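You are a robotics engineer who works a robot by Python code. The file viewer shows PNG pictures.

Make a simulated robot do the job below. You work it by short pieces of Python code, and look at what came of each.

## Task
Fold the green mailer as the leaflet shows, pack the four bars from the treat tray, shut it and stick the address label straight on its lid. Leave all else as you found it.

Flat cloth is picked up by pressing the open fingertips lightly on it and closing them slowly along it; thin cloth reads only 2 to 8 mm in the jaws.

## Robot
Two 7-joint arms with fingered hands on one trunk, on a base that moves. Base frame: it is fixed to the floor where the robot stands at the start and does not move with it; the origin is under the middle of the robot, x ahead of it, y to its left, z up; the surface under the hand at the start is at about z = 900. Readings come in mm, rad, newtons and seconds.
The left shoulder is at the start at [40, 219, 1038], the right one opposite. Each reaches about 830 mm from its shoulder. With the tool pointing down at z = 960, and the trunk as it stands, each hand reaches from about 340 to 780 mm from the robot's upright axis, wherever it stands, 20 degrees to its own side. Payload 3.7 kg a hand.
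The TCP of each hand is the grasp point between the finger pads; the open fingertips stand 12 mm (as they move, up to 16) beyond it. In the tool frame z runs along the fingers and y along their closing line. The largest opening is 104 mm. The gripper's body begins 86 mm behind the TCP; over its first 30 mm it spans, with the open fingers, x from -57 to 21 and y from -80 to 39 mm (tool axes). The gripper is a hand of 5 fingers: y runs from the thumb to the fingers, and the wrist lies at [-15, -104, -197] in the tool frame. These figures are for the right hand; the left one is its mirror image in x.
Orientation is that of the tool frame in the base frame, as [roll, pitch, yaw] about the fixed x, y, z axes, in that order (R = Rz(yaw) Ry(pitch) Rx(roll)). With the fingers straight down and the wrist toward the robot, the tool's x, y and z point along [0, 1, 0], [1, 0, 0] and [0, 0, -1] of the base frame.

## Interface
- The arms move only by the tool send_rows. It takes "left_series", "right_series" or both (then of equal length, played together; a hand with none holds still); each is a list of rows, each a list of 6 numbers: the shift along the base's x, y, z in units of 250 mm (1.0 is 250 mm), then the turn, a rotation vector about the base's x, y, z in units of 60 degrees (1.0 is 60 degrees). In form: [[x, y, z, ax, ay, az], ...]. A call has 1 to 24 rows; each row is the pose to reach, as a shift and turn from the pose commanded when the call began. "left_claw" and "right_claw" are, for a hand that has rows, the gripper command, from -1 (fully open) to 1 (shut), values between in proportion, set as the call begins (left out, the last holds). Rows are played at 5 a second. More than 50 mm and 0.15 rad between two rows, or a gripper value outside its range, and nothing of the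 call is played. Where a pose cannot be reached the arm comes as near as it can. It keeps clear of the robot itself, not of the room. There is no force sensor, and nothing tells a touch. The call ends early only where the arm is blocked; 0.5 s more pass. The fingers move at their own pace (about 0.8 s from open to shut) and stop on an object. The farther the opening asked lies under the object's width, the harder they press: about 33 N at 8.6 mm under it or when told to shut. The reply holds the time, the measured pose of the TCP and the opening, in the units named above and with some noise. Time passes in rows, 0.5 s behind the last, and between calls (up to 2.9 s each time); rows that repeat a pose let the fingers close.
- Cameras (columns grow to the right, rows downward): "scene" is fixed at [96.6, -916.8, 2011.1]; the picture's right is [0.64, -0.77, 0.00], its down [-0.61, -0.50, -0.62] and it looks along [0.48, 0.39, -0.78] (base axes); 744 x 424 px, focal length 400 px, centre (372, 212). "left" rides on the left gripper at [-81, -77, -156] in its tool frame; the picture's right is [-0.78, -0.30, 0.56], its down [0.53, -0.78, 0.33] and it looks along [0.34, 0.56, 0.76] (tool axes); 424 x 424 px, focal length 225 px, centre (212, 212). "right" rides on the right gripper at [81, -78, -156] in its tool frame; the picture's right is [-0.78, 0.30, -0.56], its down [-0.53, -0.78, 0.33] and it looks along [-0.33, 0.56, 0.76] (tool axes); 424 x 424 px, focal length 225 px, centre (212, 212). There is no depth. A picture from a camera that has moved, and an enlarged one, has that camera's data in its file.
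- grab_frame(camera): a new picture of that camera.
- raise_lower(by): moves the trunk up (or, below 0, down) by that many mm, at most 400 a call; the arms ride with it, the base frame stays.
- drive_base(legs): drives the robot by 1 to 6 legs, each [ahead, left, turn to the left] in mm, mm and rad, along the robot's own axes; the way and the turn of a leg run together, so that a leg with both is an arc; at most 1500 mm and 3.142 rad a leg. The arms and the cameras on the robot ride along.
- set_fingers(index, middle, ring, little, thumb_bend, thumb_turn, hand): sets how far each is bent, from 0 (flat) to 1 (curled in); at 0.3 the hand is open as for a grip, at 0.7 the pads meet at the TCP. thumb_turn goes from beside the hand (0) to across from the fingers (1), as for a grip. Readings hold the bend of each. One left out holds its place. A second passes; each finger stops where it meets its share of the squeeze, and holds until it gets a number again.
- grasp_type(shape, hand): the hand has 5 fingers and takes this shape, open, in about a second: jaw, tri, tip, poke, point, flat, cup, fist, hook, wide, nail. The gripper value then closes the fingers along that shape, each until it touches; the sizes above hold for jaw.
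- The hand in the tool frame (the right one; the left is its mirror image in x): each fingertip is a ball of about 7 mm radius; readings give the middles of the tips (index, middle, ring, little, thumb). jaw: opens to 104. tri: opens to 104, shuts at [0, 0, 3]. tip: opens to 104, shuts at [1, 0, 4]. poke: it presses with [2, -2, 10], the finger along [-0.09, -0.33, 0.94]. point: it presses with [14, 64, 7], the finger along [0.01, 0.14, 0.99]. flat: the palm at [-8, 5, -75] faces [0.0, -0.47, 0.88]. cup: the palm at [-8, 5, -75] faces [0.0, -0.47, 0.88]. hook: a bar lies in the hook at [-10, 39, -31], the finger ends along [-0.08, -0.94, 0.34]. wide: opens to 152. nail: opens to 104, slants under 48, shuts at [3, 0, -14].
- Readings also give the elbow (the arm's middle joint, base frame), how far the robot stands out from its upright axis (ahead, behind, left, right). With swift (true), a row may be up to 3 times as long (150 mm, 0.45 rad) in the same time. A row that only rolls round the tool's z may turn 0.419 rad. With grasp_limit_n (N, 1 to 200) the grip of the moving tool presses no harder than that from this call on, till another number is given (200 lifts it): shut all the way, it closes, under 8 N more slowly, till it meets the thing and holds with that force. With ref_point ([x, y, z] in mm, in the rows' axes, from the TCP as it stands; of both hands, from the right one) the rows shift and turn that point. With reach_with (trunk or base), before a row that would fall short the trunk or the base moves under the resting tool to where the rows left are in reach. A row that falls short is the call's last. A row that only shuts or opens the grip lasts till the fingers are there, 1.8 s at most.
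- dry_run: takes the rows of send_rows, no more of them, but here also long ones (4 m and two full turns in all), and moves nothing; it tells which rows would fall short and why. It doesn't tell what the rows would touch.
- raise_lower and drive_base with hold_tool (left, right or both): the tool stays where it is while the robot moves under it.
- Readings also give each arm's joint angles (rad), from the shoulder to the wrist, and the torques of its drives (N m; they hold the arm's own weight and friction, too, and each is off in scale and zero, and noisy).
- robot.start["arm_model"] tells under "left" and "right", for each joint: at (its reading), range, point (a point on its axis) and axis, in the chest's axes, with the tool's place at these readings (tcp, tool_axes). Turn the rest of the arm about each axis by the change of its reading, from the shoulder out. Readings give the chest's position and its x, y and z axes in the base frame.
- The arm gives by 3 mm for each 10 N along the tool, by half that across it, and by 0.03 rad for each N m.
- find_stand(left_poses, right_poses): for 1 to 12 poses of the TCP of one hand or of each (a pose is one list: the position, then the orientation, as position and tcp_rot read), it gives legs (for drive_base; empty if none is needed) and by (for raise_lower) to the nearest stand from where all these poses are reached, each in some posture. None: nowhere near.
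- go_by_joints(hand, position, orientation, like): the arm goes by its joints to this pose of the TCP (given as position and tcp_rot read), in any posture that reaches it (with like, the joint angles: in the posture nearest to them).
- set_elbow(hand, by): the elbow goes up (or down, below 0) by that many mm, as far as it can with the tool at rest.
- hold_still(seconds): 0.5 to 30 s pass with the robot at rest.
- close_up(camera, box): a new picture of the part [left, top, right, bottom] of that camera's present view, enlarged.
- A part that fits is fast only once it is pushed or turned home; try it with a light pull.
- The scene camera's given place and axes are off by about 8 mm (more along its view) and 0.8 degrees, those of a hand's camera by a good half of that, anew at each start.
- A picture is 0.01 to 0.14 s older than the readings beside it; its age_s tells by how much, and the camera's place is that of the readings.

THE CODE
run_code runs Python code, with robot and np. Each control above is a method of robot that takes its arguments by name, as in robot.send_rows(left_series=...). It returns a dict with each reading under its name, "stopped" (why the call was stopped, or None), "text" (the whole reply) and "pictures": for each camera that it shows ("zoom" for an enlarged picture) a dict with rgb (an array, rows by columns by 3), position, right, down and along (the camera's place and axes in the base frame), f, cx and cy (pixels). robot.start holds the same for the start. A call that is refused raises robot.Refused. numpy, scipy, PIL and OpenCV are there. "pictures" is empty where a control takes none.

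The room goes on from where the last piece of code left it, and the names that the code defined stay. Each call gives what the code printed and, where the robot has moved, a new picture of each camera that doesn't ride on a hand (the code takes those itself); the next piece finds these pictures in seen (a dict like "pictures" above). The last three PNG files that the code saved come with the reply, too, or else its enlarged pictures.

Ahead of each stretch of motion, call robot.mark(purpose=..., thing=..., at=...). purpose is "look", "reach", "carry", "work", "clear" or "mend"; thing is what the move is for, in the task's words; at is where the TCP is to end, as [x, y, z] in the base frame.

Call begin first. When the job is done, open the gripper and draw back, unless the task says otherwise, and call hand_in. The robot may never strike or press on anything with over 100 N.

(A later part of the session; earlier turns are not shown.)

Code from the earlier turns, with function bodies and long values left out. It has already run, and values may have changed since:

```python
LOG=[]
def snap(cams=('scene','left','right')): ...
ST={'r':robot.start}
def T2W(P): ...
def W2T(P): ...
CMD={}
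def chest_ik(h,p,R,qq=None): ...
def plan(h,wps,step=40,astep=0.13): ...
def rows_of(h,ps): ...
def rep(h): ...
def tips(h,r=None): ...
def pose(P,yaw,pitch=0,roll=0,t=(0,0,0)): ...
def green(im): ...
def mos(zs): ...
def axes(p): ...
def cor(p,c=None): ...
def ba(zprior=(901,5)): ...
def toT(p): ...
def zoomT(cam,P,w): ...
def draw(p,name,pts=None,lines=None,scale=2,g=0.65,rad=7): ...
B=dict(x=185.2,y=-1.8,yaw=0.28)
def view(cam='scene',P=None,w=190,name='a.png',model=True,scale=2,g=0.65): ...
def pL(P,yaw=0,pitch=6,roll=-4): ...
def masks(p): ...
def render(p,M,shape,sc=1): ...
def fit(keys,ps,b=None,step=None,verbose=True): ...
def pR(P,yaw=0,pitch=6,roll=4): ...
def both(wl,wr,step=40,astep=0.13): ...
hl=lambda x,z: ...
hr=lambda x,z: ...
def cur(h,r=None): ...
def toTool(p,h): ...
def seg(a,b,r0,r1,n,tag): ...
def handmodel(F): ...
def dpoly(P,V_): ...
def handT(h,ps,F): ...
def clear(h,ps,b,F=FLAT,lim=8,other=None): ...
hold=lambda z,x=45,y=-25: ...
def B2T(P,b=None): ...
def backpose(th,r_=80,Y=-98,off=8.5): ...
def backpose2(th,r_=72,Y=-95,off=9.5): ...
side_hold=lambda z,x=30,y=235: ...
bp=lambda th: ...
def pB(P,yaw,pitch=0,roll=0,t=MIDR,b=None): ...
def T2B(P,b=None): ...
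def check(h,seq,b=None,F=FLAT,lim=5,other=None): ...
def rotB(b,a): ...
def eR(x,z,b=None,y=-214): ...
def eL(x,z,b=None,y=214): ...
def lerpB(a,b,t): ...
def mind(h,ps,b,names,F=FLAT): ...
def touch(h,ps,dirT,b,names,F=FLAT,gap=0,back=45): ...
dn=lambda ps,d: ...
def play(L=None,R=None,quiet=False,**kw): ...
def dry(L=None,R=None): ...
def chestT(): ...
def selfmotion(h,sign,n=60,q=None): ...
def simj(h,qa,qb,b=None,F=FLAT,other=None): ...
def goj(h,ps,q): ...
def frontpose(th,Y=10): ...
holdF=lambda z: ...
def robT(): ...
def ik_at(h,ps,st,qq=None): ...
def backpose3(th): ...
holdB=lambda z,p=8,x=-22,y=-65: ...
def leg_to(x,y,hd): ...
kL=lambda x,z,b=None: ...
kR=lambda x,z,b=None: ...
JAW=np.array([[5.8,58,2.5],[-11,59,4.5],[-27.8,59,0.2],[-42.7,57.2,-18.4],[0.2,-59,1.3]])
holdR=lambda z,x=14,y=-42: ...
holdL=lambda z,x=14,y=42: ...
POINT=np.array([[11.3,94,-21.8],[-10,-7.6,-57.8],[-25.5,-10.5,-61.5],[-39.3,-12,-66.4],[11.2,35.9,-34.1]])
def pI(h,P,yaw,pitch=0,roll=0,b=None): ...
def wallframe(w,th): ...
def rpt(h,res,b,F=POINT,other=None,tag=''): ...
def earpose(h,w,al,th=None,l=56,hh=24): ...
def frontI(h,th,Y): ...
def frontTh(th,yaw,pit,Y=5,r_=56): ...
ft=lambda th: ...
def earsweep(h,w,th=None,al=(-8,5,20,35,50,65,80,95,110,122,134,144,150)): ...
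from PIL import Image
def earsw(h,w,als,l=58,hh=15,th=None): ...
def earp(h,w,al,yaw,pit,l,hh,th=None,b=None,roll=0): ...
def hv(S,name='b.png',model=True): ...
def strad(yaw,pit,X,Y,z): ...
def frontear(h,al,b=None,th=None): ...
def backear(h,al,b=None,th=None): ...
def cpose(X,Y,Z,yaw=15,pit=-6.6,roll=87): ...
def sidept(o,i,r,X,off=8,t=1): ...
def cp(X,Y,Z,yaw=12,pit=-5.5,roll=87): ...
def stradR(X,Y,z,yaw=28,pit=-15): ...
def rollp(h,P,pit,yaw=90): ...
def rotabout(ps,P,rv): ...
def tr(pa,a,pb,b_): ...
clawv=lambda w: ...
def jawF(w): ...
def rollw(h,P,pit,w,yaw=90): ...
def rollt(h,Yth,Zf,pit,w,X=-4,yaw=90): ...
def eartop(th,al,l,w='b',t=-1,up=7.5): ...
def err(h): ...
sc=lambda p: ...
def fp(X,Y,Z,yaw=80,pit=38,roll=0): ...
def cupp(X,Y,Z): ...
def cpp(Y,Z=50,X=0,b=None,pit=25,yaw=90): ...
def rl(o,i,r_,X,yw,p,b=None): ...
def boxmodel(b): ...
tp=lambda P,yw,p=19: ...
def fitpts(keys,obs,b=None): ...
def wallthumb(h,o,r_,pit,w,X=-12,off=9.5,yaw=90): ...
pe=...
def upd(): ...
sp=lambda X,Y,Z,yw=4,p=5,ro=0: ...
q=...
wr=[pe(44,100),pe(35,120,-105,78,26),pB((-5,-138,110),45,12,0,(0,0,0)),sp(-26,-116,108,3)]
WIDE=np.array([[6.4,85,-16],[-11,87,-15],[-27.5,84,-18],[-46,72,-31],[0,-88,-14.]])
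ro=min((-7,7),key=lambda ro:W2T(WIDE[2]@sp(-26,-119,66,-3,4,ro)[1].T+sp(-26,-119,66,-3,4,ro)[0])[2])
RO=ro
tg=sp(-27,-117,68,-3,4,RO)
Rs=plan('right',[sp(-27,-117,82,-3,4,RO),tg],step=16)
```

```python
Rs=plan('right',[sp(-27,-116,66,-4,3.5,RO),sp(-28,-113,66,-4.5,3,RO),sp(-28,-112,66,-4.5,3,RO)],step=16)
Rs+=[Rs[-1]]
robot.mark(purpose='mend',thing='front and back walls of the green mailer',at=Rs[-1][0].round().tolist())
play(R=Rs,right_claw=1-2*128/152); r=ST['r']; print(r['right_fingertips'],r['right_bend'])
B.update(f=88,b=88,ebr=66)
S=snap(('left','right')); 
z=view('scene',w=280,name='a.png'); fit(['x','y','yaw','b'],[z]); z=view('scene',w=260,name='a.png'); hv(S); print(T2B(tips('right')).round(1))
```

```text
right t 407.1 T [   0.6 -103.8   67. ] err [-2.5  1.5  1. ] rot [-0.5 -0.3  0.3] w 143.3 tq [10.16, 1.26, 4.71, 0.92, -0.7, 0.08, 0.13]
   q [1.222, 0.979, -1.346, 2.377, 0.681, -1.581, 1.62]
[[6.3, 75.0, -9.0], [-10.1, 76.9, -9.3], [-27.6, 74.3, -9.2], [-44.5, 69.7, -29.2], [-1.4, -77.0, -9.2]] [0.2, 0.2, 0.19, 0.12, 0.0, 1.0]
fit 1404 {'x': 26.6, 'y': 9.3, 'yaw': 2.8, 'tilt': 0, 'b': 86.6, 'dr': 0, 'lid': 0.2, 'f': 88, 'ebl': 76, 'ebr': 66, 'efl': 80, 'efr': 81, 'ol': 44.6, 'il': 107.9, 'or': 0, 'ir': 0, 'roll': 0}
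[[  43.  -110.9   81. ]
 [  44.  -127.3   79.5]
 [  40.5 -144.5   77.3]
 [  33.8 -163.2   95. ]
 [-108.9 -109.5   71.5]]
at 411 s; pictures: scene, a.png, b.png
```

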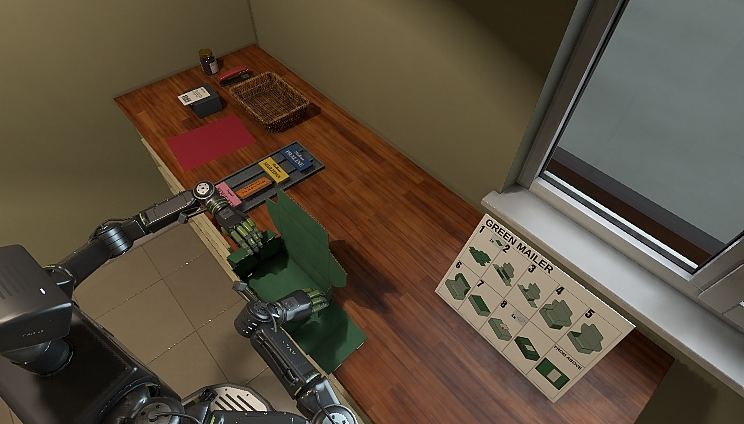

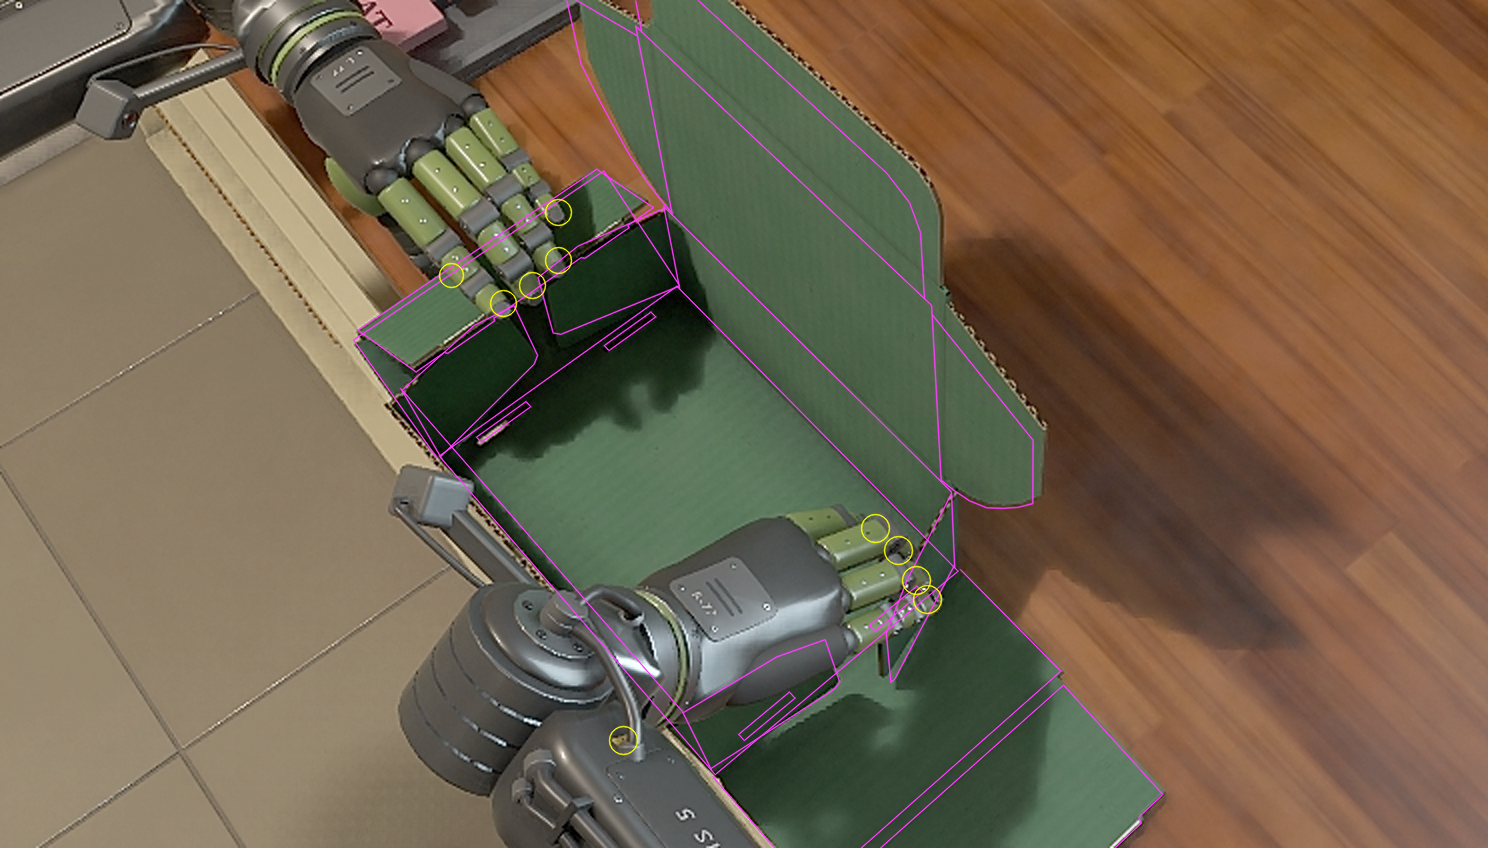

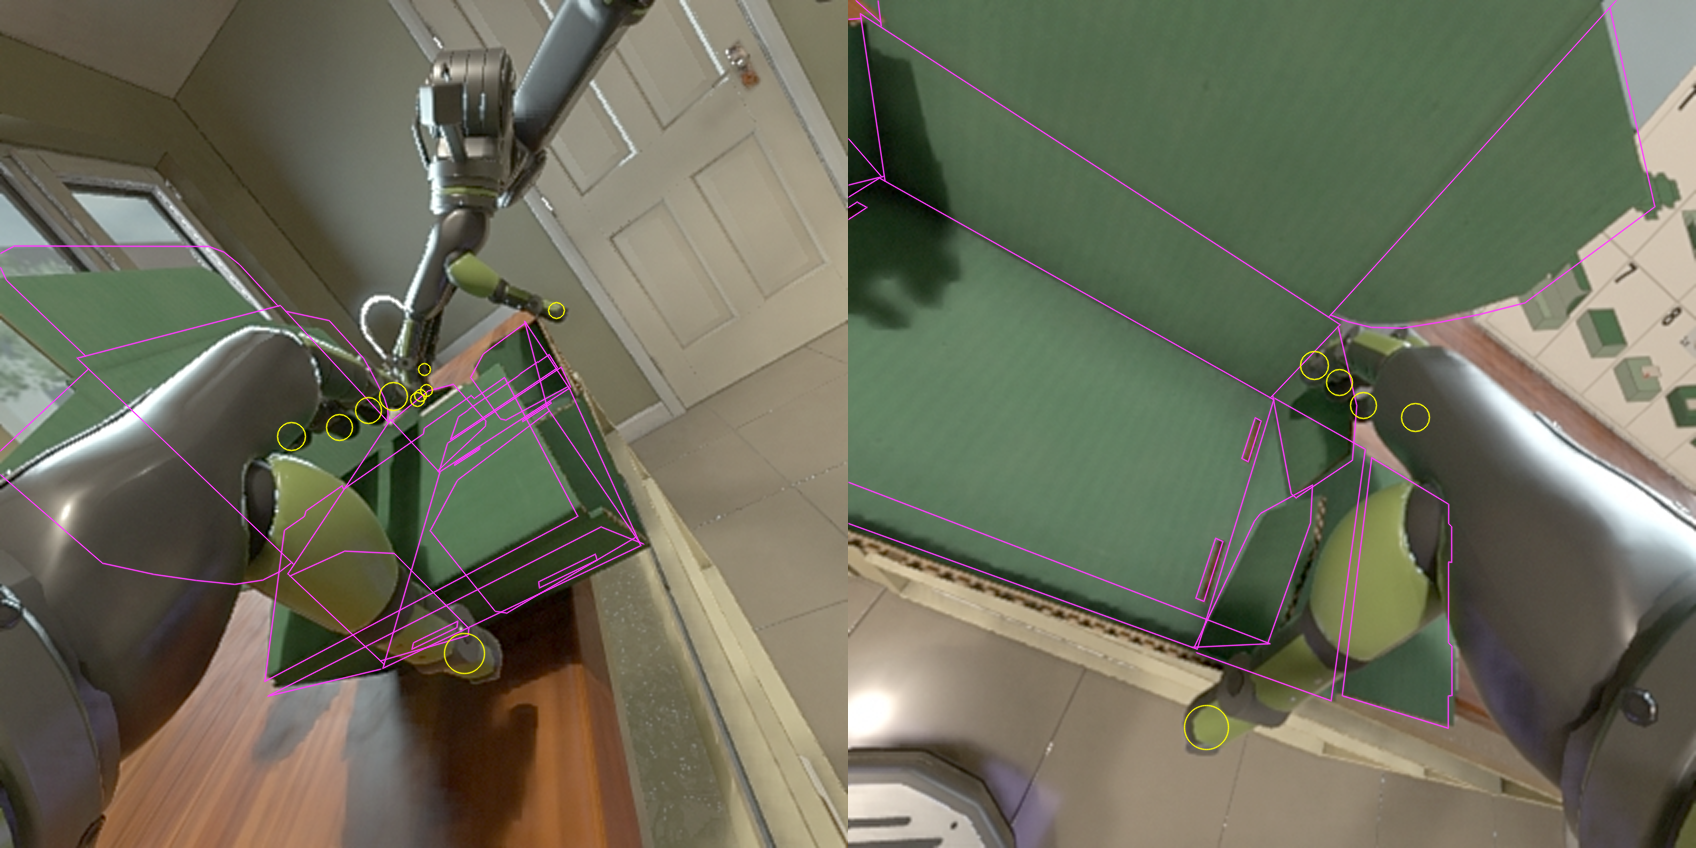

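```python
R0=CMD['right']
Rs=[dn(R0,(0,0.5,-0.5)),dn(R0,(0.5,1.5,-1)),dn(R0,(1,2,-1))]
play(R=Rs,right_claw=-0.44); r=ST['r']; print(r['right_fingertips'],r['right_bend'])
B.update(f=88,b=89,ebr=70)
S=snap(('left','right')); 
z=view('scene',w=280,name='a.png'); fit(['x','y','yaw','b'],[z]); z=view('scene',w=260,name='a.png'); hv(S); print(T2B(tips('right')).round(1))
```

```text
right t 414.6 T [   3.5 -102.    64.7] err [-0.6  1.3 -0.3] rot [-0.5 -0.3  0.2] w 110.5 tq [11.02, 1.6, 5.66, 1.13, -0.89, 0.12, 0.06]
   q [1.22, 0.969, -1.347, 2.37, 0.674, -1.583, 1.623]
[[5.4, 62.2, 0.8], [-10.5, 62.4, 3.0], [-26.5, 61.9, -1.3], [-42.7, 57.5, -18.9], [0.1, -61.6, -0.3]] [0.29, 0.28, 0.28, 0.29, 0.38, 0.98]
fit 1432 {'x': 53.2, 'y': 15.4, 'yaw': 9.7, 'tilt': 0, 'b': 79.9, 'dr': 0, 'lid': 0.2, 'f': 88, 'ebl': 76, 'ebr': 70, 'efl': 80, 'efr': 81, 'ol': 44.6, 'il': 107.9, 'or': 0, 'ir': 0, 'roll': 0}
[[  -6.7 -113.3   68.1]
 [  -9.1 -128.6   64.2]
 [ -12.7 -144.6   66.6]
 [ -21.2 -161.5   81.9]
 [-129.3  -96.2   61.4]]
at 419 s; pictures: scene, a.png, b.png
```

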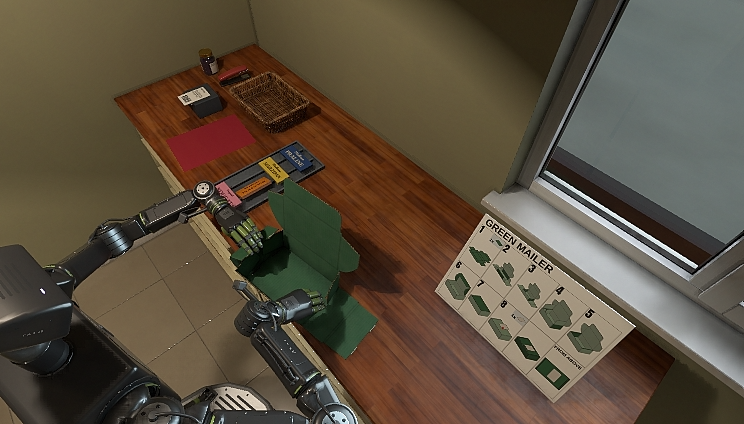

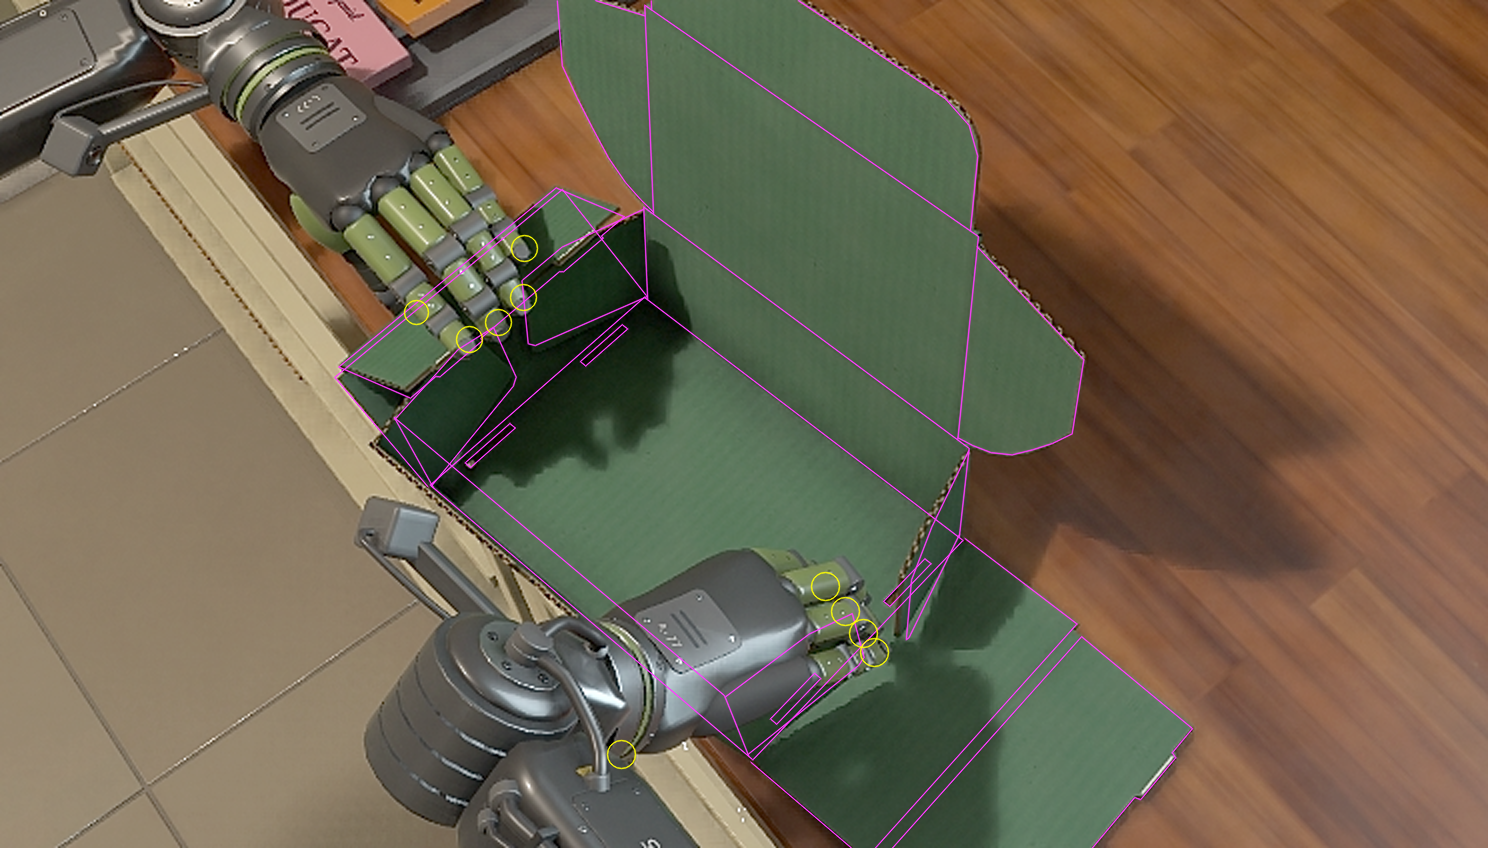

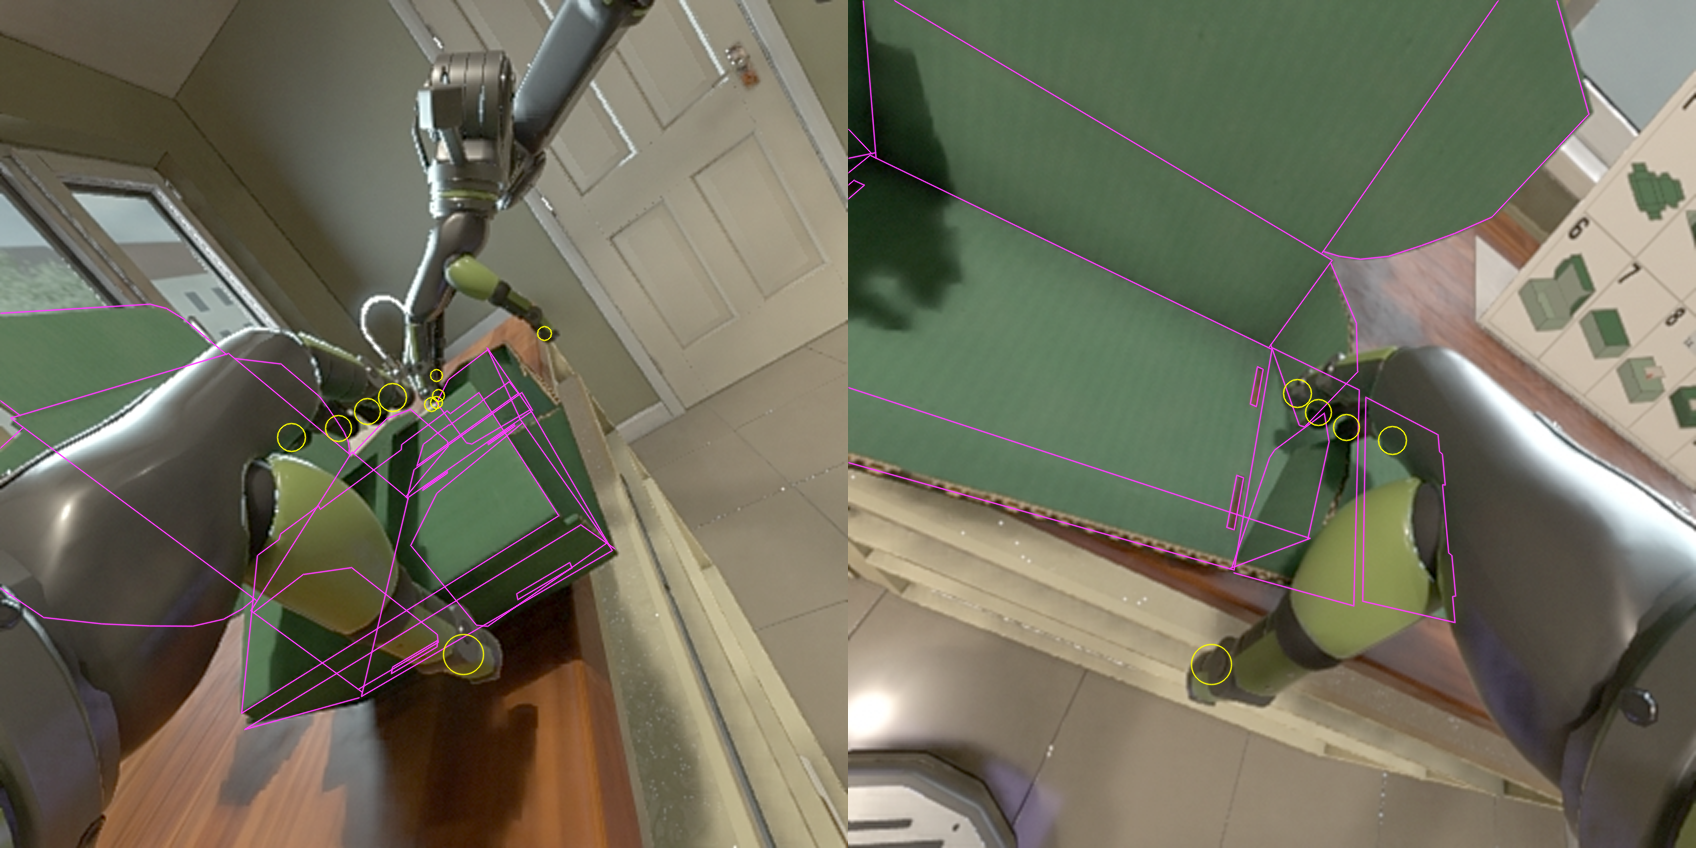

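```python
print(len(LOG))
for i in range(len(LOG)-20,len(LOG)):
    e=LOG[i]; print(i,list(e),[ (k,W2T(e[k]['position']).round().tolist()) for k in e if k!='scene'])
```

```text
75
55 ['left'] [('left', [-84.0, 313.0, 186.0])]
56 ['left', 'right'] [('left', [-69.0, 252.0, 183.0]), ('right', [-115.0, -19.0, 197.0])]
57 ['left', 'right'] [('left', [-69.0, 232.0, 200.0]), ('right', [39.0, -321.0, 93.0])]
58 ['left', 'right'] [('left', [-68.0, 232.0, 201.0]), ('right', [10.0, -320.0, 70.0])]
59 ['left', 'right'] [('left', [-67.0, 222.0, 193.0]), ('right', [-50.0, -308.0, 135.0])]
60 ['left', 'right'] [('left', [-68.0, 222.0, 193.0]), ('right', [-48.0, -281.0, 115.0])]
61 ['left', 'right'] [('left', [-59.0, 199.0, 195.0]), ('right', [-88.0, -387.0, 97.0])]
62 ['scene', 'left', 'right'] [('left', [-59.0, 199.0, 195.0]), ('right', [-88.0, -387.0, 97.0])]
63 ['left', 'right'] [('left', [-59.0, 200.0, 196.0]), ('right', [-30.0, -300.0, 93.0])]
64 ['left', 'right'] [('left', [-60.0, 200.0, 196.0]), ('right', [-66.0, -295.0, 92.0])]
65 ['left', 'right'] [('left', [-72.0, 201.0, 197.0]), ('right', [-252.0, -401.0, 90.0])]
66 ['left', 'right'] [('left', [-71.0, 201.0, 195.0]), ('right', [-185.0, -368.0, 130.0])]
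67 ['left', 'right'] [('left', [-70.0, 200.0, 197.0]), ('right', [-218.0, -356.0, 53.0])]
68 ['left', 'right'] [('left', [-52.0, 92.0, 234.0]), ('right', [-218.0, -356.0, 52.0])]
69 ['left', 'right'] [('left', [-89.0, 309.0, 146.0]), ('right', [2.0, -320.0, 82.0])]
70 ['left', 'right'] [('left', [-89.0, 309.0, 146.0]), ('right', [1.0, -320.0, 81.0])]
71 ['left', 'right'] [('left', [-90.0, 309.0, 146.0]), ('right', [-98.0, -38.0, 254.0])]
72 ['left', 'right'] [('left', [-89.0, 309.0, 146.0]), ('right', [-86.0, -49.0, 226.0])]
73 ['left', 'right'] [('left', [-90.0, 310.0, 146.0]), ('right', [-85.0, -41.0, 226.0])]
74 ['left', 'right'] [('left', [-90.0, 309.0, 146.0]), ('right', [-84.0, -38.0, 224.0])]
at 419 s; pictures: none, as the robot has not moved
```

```python
ims=[]
for i,b0 in ((58,dict(b=88,f=79,il=95)),(59,dict(b=80,f=79,il=95)),(60,dict(b=82,f=89,il=95))):
    bb=dict(B,x=39.5,y=0,yaw=2.8,ol=90,ebl=89,efl=89,ebr=70,efr=75,**b0)
    ps=[toT(LOG[i]['left']),toT(LOG[i]['right'])]
    fit(['x','y','yaw','b'],ps,bb)
    ims.append(draw(ps[1],None,lines=list(boxmodel(bb).values()),scale=1.5))
Image.fromarray(np.hstack(ims)).save('a.png')
```

```text
fit 6489 {'x': 41.3, 'y': -0.3, 'yaw': 3.3, 'tilt': 0, 'b': 91.5, 'dr': 0, 'lid': 0.2, 'f': 79, 'ebl': 89, 'ebr': 70, 'efl': 89, 'efr': 75, 'ol': 90, 'il': 95, 'or': 0, 'ir': 0, 'roll': 0}
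fit 5848 {'x': 40.6, 'y': -4.1, 'yaw': 4.2, 'tilt': 0, 'b': 83.7, 'dr': 0, 'lid': 0.2, 'f': 79, 'ebl': 89, 'ebr': 70, 'efl': 89, 'efr': 75, 'ol': 90, 'il': 95, 'or': 0, 'ir': 0, 'roll': 0}
fit 6451 {'x': 42.2, 'y': -1.5, 'yaw': 3.9, 'tilt': 0, 'b': 83.3, 'dr': 0, 'lid': 0.2, 'f': 89, 'ebl': 89, 'ebr': 70, 'efl': 89, 'efr': 75, 'ol': 90, 'il': 95, 'or': 0, 'ir': 0, 'roll': 0}
at 419 s; pictures: a.png
```

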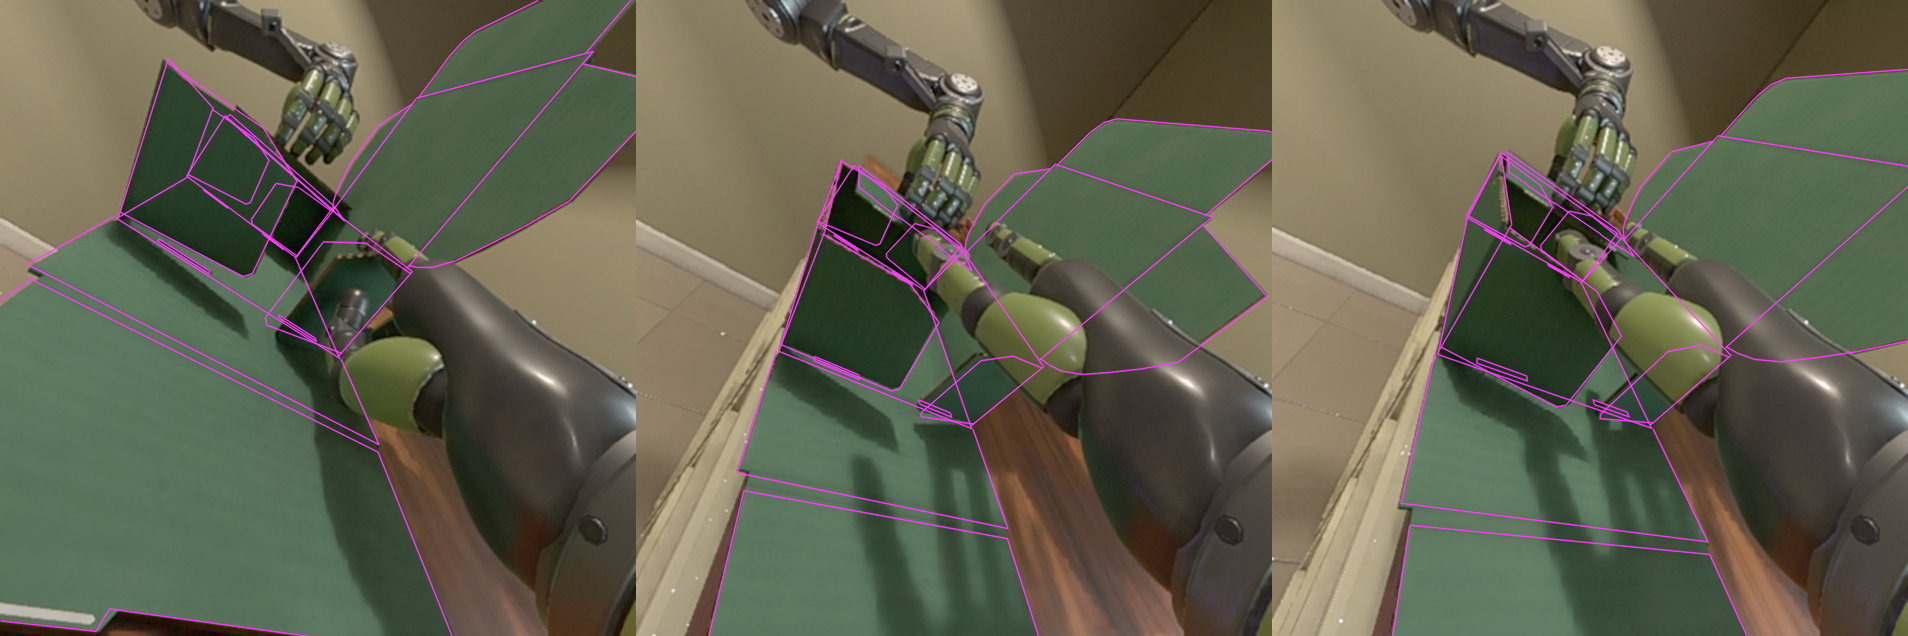

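```python
WIDE=np.array([[6.4,82.8,-14.5],[-11.1,83,-12.6],[-26.5,83.8,-16.7],[-45.2,76.8,-36.7],[0,-84,-16.]])
GRV=(WIDE[1]+WIDE[2])/2
B.update(f=77,ebr=72,b=80)
gp=lambda X,Y,Z,yw,p,ro=10:pB((X,Y,Z),yw,p,ro,GRV)
R0=CMD['right']
wr=[dn(R0,(0,0,26)),gp(50,-130,108,-9,-3),gp(64,-129.5,100,-8,-4),gp(64,-129.5,88,-8,-4)]
Rs=plan('right',wr,step=30)
check('right',Rs,F=WIDE,lim=5)
print(T2B(W2T(WIDE@Rs[-1][1].T+Rs[-1][0])).round().tolist())
for ps in (gp(52,-129,73,-10,-1),gp(52,-129,73,-26,3)):
    print(T2B(W2T(WIDE@ps[1].T+ps[0])).round().tolist(),np.round(chest_ik('right',*ps)[0],2),clear('right',ps,dict(B,b=91,f=89),F=WIDE,lim=8))
robot.mark(purpose='mend',thing='front and back walls of the green mailer',at=Rs[-1][0].round().tolist())
if dry(R=Rs+[gp(52,-129,73,-10,-1),gp(52,-129,73,-26,3)]):
    play(R=Rs,right_claw=-1)
    S=snap(('left','right')); z=view('scene',w=280,name='a.png'); fit(['x','y','yaw','b'],[z]);  print(T2B(tips('right')).round(1))
    z3=zoomT('scene',B2T((30,-125,60)),124); draw(z3,'a.png',g=0.55,pts=tips('right'),lines=[boxmodel(B)[k] for k in ('ebr','efr','f','b')])
    z4=zoomT('right',B2T((55,-130,75)),140); draw(z4,'b.png',g=0.5,pts=tips('right'),lines=[boxmodel(B)[k] for k in ('ebr','b')]);
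```

```text
Traceback (most recent call last):
  File "code35", line 3, in pB
    b=b or B; return pose(B2T(P,b),yaw+b['yaw'],pitch,roll,t)
                     ~~~~^^^^^^^^^^^^^^^^^^^^^^^^^^^^^^^^^^^^
  File "code13", line 43, in pose
    R=oriW(yaw,pitch,roll); return (T2W(P)-R@np.array(t,float),R)
  File "code12", line 5, in oriW
    def oriW(yaw,pitch=0,roll=0): return Rz(TH)@ori(yaw,pitch,roll)
                                                ~~~^^^^^^^^^^^^^^^^
  File "code8", line 6, in ori
    def ori(yaw,pitch=0,roll=0): return Rz(yaw)@Ry(-pitch)@Rx(roll)@R0
                                        ~~~~~~~~~~~~~~~~~~~~~~~~~~~^~~
ValueError: setting an array element with a sequence. The requested array has an inhomogeneous shape after 2 dimensions. The detected shape was (2, 3) + inhomogeneous part.
at 419 s; pictures: none, as the robot has not moved
```

```python
import types
R0=np.array([[0,1,0],[1,0,0],[0,0,-1.]])
used=set()
for n_,f_ in list(globals().items()):
    if isinstance(f_,types.FunctionType) and f_.__code__.co_filename.startswith('code'):
        used|={x for x in f_.__code__.co_names if x in globals() and not callable(globals()[x]) and not isinstance(globals()[x],types.ModuleType)}
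print(sorted(used))
c_=CMD['right']
wr=[dn(c_,(0,0,26)),gp(50,-130,108,-9,-3),gp(64,-129.5,100,-8,-4),gp(64,-129.5,88,-8,-4)]
Rs=plan('right',wr,step=30)
check('right',Rs,F=WIDE,lim=5)
print(T2B(W2T(WIDE@Rs[-1][1].T+Rs[-1][0])).round().tolist())
for ps in (gp(52,-129,73,-10,-1),gp(52,-129,73,-26,3)):
    print(T2B(W2T(WIDE@ps[1].T+ps[0])).round().tolist(),np.round(chest_ik('right',*ps)[0],2),clear('right',ps,dict(B,b=91,f=89),F=WIDE,lim=8))
robot.mark(purpose='mend',thing='front and back walls of the green mailer',at=Rs[-1][0].round().tolist())
if dry(R=Rs+[gp(52,-129,73,-10,-1),gp(52,-129,73,-26,3)]):
    play(R=Rs,right_claw=-1)
    S=snap(('left','right')); z=view('scene',w=280,name='a.png'); fit(['x','y','yaw','b'],[z]);  print(T2B(tips('right')).round(1))
    z3=zoomT('scene',B2T((30,-125,60)),124); draw(z3,'a.png',g=0.55,pts=tips('right'),lines=[boxmodel(B)[k] for k in ('ebr','efr','f','b')])
    z4=zoomT('right',B2T((55,-130,75)),140); draw(z4,'b.png',g=0.5,pts=tips('right'),lines=[boxmodel(B)[k] for k in ('ebr','b')]);
```

```text
['AM', 'B', 'CAL', 'CF', 'CMD', 'CUP', 'FLAT', 'GRV', 'IDX', 'JAW', 'KP', 'LOG', 'LT', 'MCP', 'MDJ', 'MIDL', 'MIDR', 'PIT', 'POINT', 'R0', 'RL_', 'SG', 'ST', 'T', 'TH', 'THP', 'THR', 'TO', 'V', 'X0', 'X1', 'Y0', 'Y1', 'base', 'c_', 'off', 'piv', 'qn', 'r_', 'robot', 'thp', 'x']
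4 [ 54. -83.  83.] {'ebr': ('middle', 2.9)}  
[[67.0, -105.0, 92.0], [65.0, -122.0, 87.0], [63.0, -137.0, 89.0], [55.0, -158.0, 106.0], [-99.0, -88.0, 104.0]]
[[56.0, -104.0, 77.0], [53.0, -121.0, 72.0], [51.0, -137.0, 74.0], [41.0, -157.0, 90.0], [-110.0, -82.0, 81.0]] [ 1.24  0.91 -1.31  2.16  0.79 -1.46  1.53] {'ebr': ('middle', -0.9)}
[[62.0, -106.0, 77.0], [55.0, -122.0, 72.0], [49.0, -136.0, 74.0], [32.0, -153.0, 90.0], [-90.0, -39.0, 69.0]] [ 1.22  0.72 -1.35  2.11  0.62 -1.73  1.83] {'f': ('thumb', 1.5), 'b': ('index', 7.7), 'ebr': ('middle', -2.1), 'lid': ('index', 7.9)}
every row is in reach
right t 421.2 T [ 51.8 -83.1  82.2] err [-1.8 -0.2 -0.5] rot [-0.1 -0.1  0.3] w 151.8 tq [12.49, 2.08, 6.56, 0.77, -0.84, 0.47, -0.01]
   q [1.276, 0.916, -1.269, 2.107, 0.913, -1.445, 1.421]
fit 1098 {'x': 53.7, 'y': 15.6, 'yaw': 9.4, 'tilt': 0, 'b': 80.0, 'dr': 0, 'lid': 0.2, 'f': 77, 'ebl': 76, 'ebr': 72, 'efl': 80, 'efr': 81, 'ol': 44.6, 'il': 107.9, 'or': 0, 'ir': 0, 'roll': 0}
[[  65.6 -104.1   91.9]
 [  63.2 -120.8   87.4]
 [  60.9 -136.9   88.6]
 [  54.4 -157.7  106.4]
 [-100.8  -89.   102.9]]
at 427 s; pictures: scene, a.png, b.png
```

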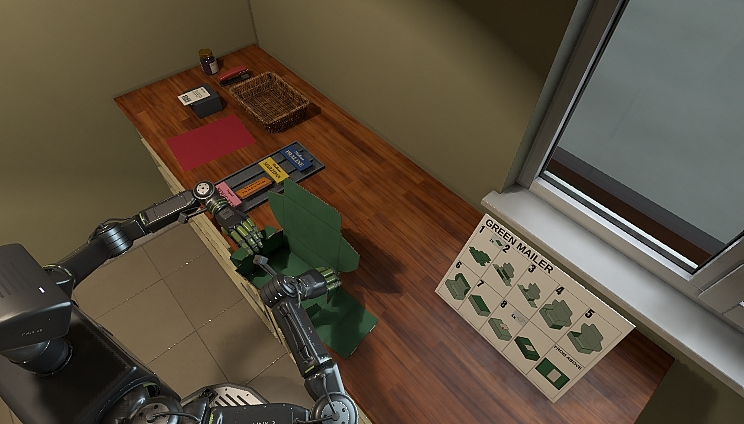

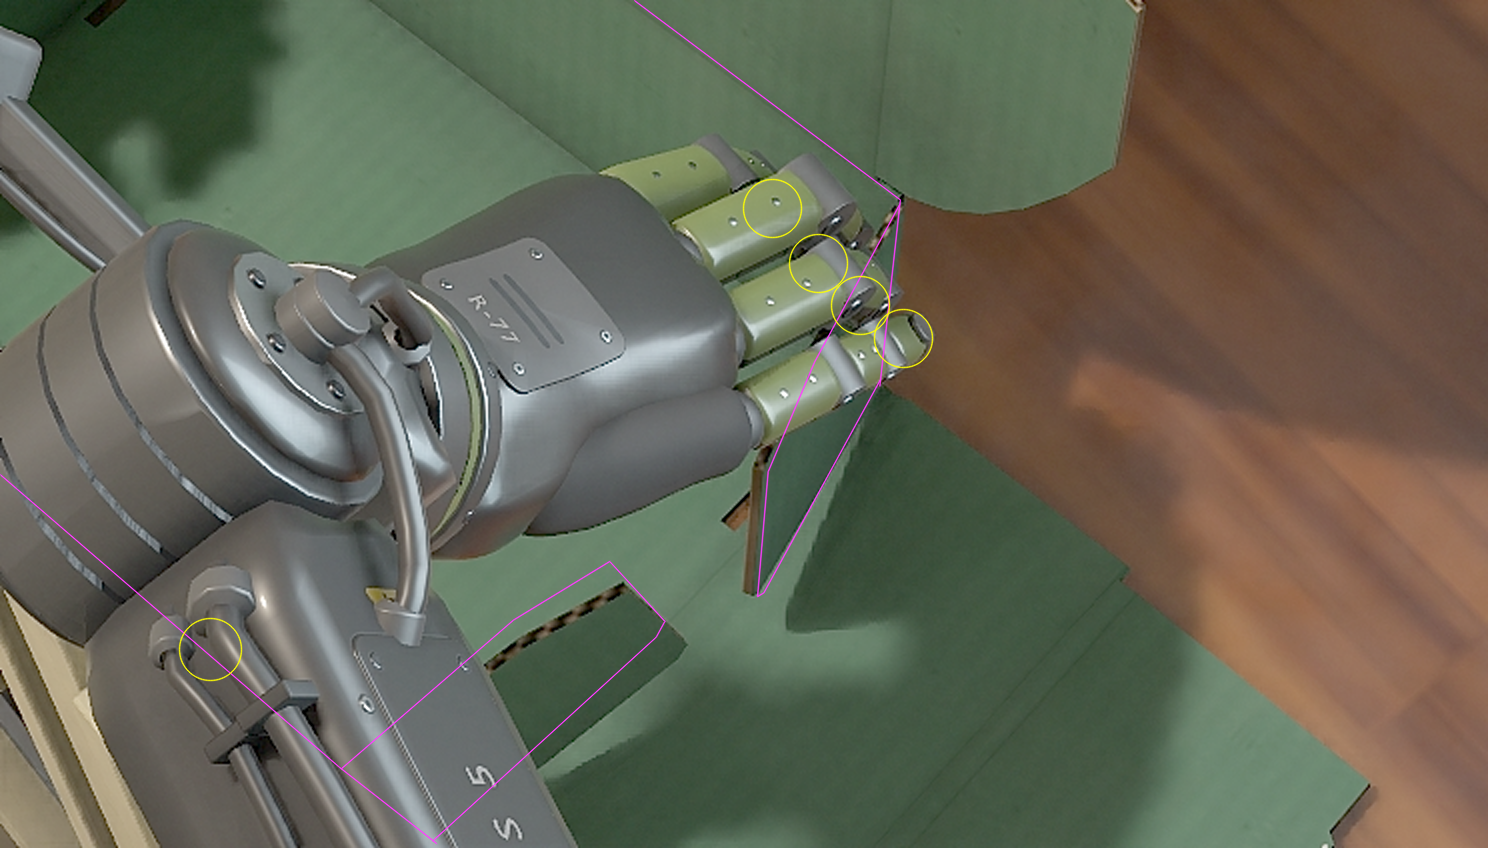

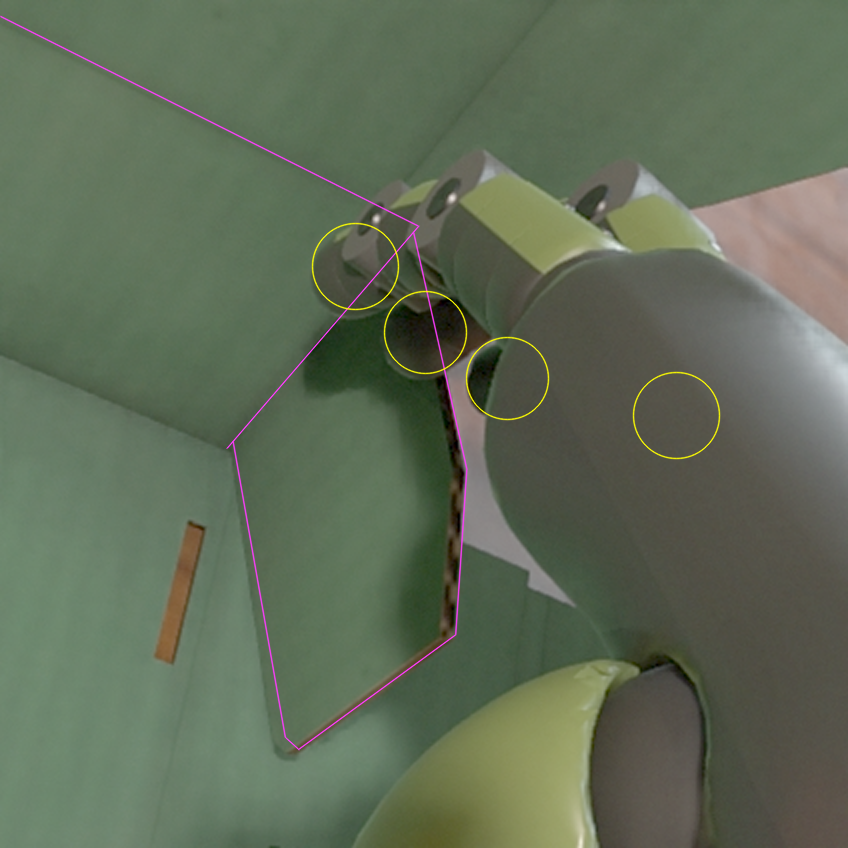

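```python
B.update(ebr=74,efr=71)
Rs=plan('right',[gp(64,-128.5,80,-10,-4),gp(60.5,-128,76,-10,-4),gp(56.5,-127.5,73.5,-9,-3),gp(53,-127.5,72,-8,-1),gp(53,-127.5,72,-9,2)],step=14,astep=0.06)
robot.mark(purpose='mend',thing='front and back walls of the green mailer',at=gp(53,-127.5,72,-21,3)[0].round().tolist())
play(R=Rs); r=ST['r']; print(r['right_fingertips'],r['right_bend']);  print(T2B(tips('right')).round(1))
B.update(b=90,f=78)
S=snap(('left','right')); z=view('scene',w=280,name='a.png'); fit(['x','y','yaw','b'],[z]);z=view('scene',w=280,name='a.png'); 
z4=zoomT('right',B2T((55,-130,75)),140); draw(z4,'b.png',g=0.5,pts=tips('right'),lines=[boxmodel(B)[k] for k in ('ebr','b')]);
```

```text
right t 428.5 T [ 39.9 -81.   61.8] err [-3.8  0.1  3.9] rot [-0.6  0.8  0.4] w 151.8 tq [10.13, 1.37, 3.66, -0.42, -1.07, 0.15, -0.04]
   q [1.208, 0.918, -1.312, 2.194, 0.723, -1.45, 1.525]
[[6.4, 83.0, -14.5], [-11.0, 83.1, -13.0], [-28.0, 83.3, -16.7], [-44.9, 77.8, -37.9], [-0.3, -85.1, -15.8]] [0.14, 0.16, 0.13, 0.0, 0.0, 1.0]
[[  53.  -101.5   78.8]
 [  50.6 -118.2   74.5]
 [  48.2 -135.4   75.4]
 [  39.4 -154.5   93.4]
 [-114.3  -83.2   75.6]]
fit 1399 {'x': 51.4, 'y': 15.2, 'yaw': 8.9, 'tilt': 0, 'b': 80.7, 'dr': 0, 'lid': 0.2, 'f': 78, 'ebl': 76, 'ebr': 74, 'efl': 80, 'efr': 71, 'ol': 44.6, 'il': 107.9, 'or': 0, 'ir': 0, 'roll': 0}
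at 434 s; pictures: scene, a.png, b.png
```

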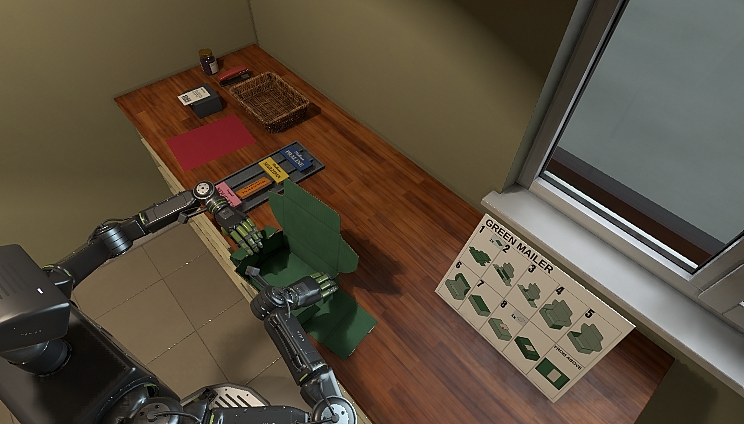

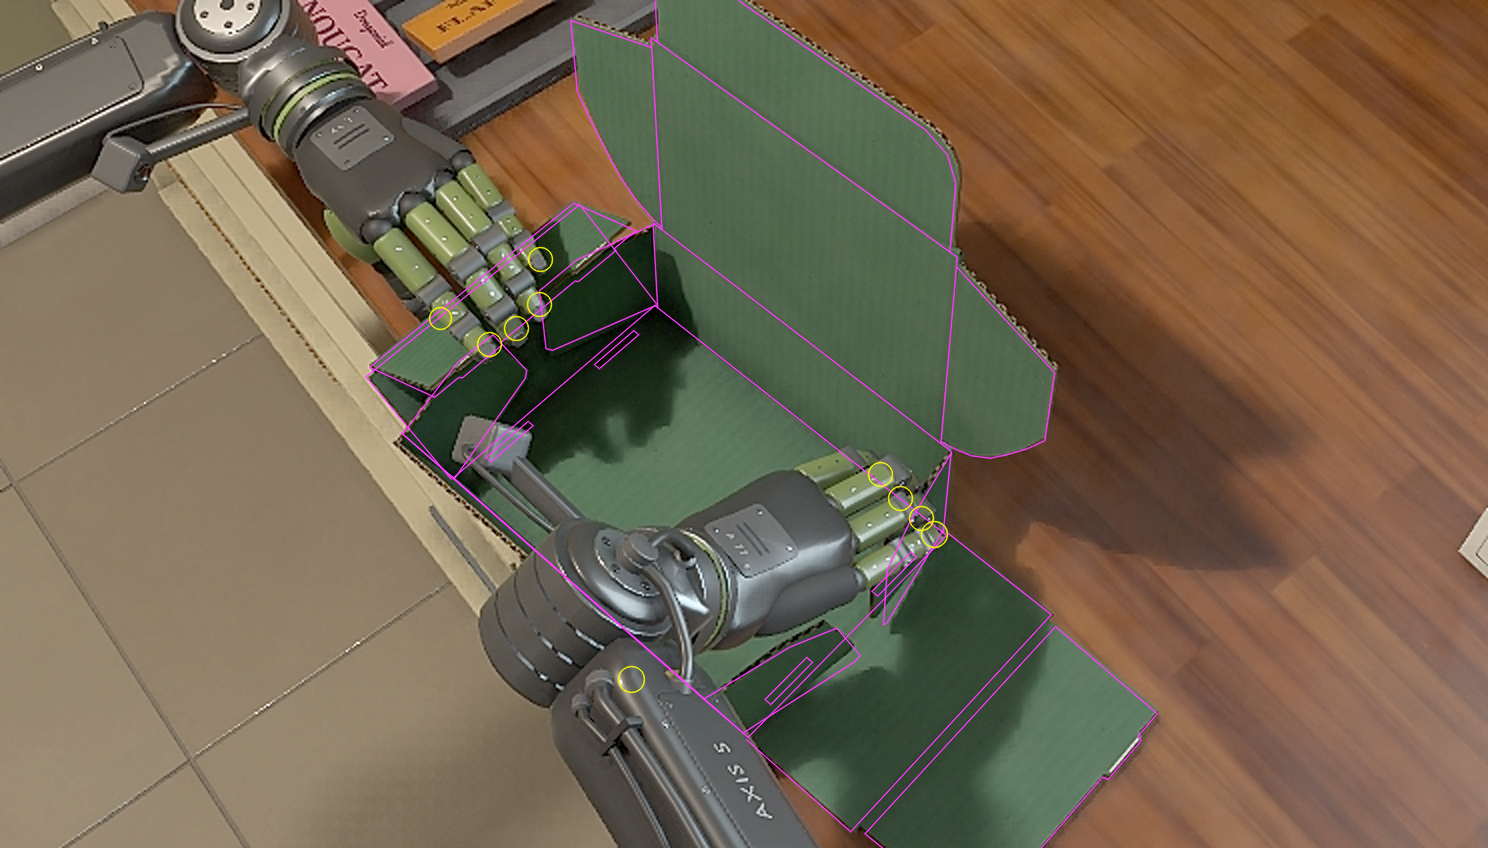

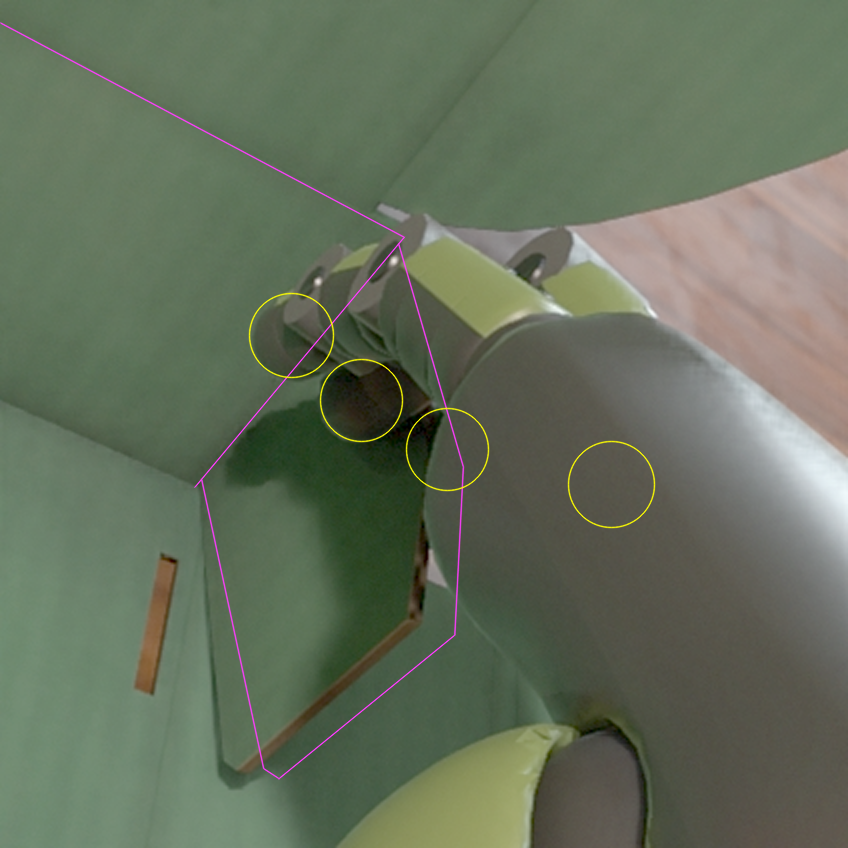

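```python
B.update(ebr=77,efr=75)
wr=[gp(53,-127.5,90,-12,-2),gp(60,-127.5,93,-40,-4)]
Rs=plan('right',wr,step=20,astep=0.13)
c_=CMD['right']; CMD['right']=Rs[-1]
Rs2=plan('right',[gp(60,-127.5,82,-40,-4),gp(58,-127.5,78,-40,-4),gp(54.5,-127.5,76,-40,-4),gp(51,-127.5,74.5,-40,-4),gp(47,-127.5,73.5,-40,-4)],step=14); CMD['right']=c_
check('right',Rs[1:],F=WIDE,lim=5,other=(CMD['left'],JAW)); print(clear('right',Rs2[-1],dict(B,b=91),F=WIDE,lim=10,other=(CMD['left'],JAW)))
if dry(R=Rs+Rs2):
    play(R=Rs+Rs2); r=ST['r']; print(r['right_fingertips'],r['right_bend']);  print(T2B(tips('right')).round(1))
    B.update(b=88)
    S=snap(('left','right')); z=view('scene',w=280,name='a.png'); fit(['x','y','yaw','b'],[z]);z=view('scene',w=280,name='a.png'); 
    z4=zoomT('right',B2T((45,-130,65)),160); draw(z4,'b.png',g=0.5,pts=tips('right'),lines=[boxmodel(B)[k] for k in ('ebr','b')]);
```

```text
0 [ 41. -77.  82.] {'ebr': ('ring', 3.5)}  
1 [ 48. -68.  83.] {'ebr': ('middle', 4.3)}  
2 [ 55. -59.  85.] {'ebr': ('middle', 4.5)}  
{'b': ('index', 7.1), 'ebr': ('middle', -2.8), 'lid': ('index', 7.2), 'dr': ('index', 8.1)}
every row is in reach
right t 439.3 T [ 55.9 -41.2  69.4] err [-0.7  0.9  1.2] rot [-0.8 -0.5  0. ] w 151.3 tq [12.87, 0.28, 5.47, 0.18, -0.24, 0.02, 0.12]
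   q [1.333, 0.597, -1.381, 1.974, 0.806, -1.862, 2.065]
[[6.4, 83.0, -14.5], [-9.8, 82.5, -12.8], [-27.5, 85.1, -18.1], [-44.9, 77.8, -37.9], [-0.3, -84.1, -15.9]] [0.14, 0.16, 0.12, 0.0, 0.0, 1.0]
[[  62.4 -107.3   80.1]
 [  51.7 -118.8   75.8]
 [  42.  -134.6   77.9]
 [  24.  -146.2   94.9]
 [ -69.9   -5.3   89.7]]
fit 873 {'x': 52.3, 'y': 10.8, 'yaw': 3.8, 'tilt': 0, 'b': 77.8, 'dr': 0, 'lid': 0.2, 'f': 78, 'ebl': 76, 'ebr': 77, 'efl': 80, 'efr': 75, 'ol': 44.6, 'il': 107.9, 'or': 0, 'ir': 0, 'roll': 0}
at 445 s; pictures: scene, a.png, b.png
```

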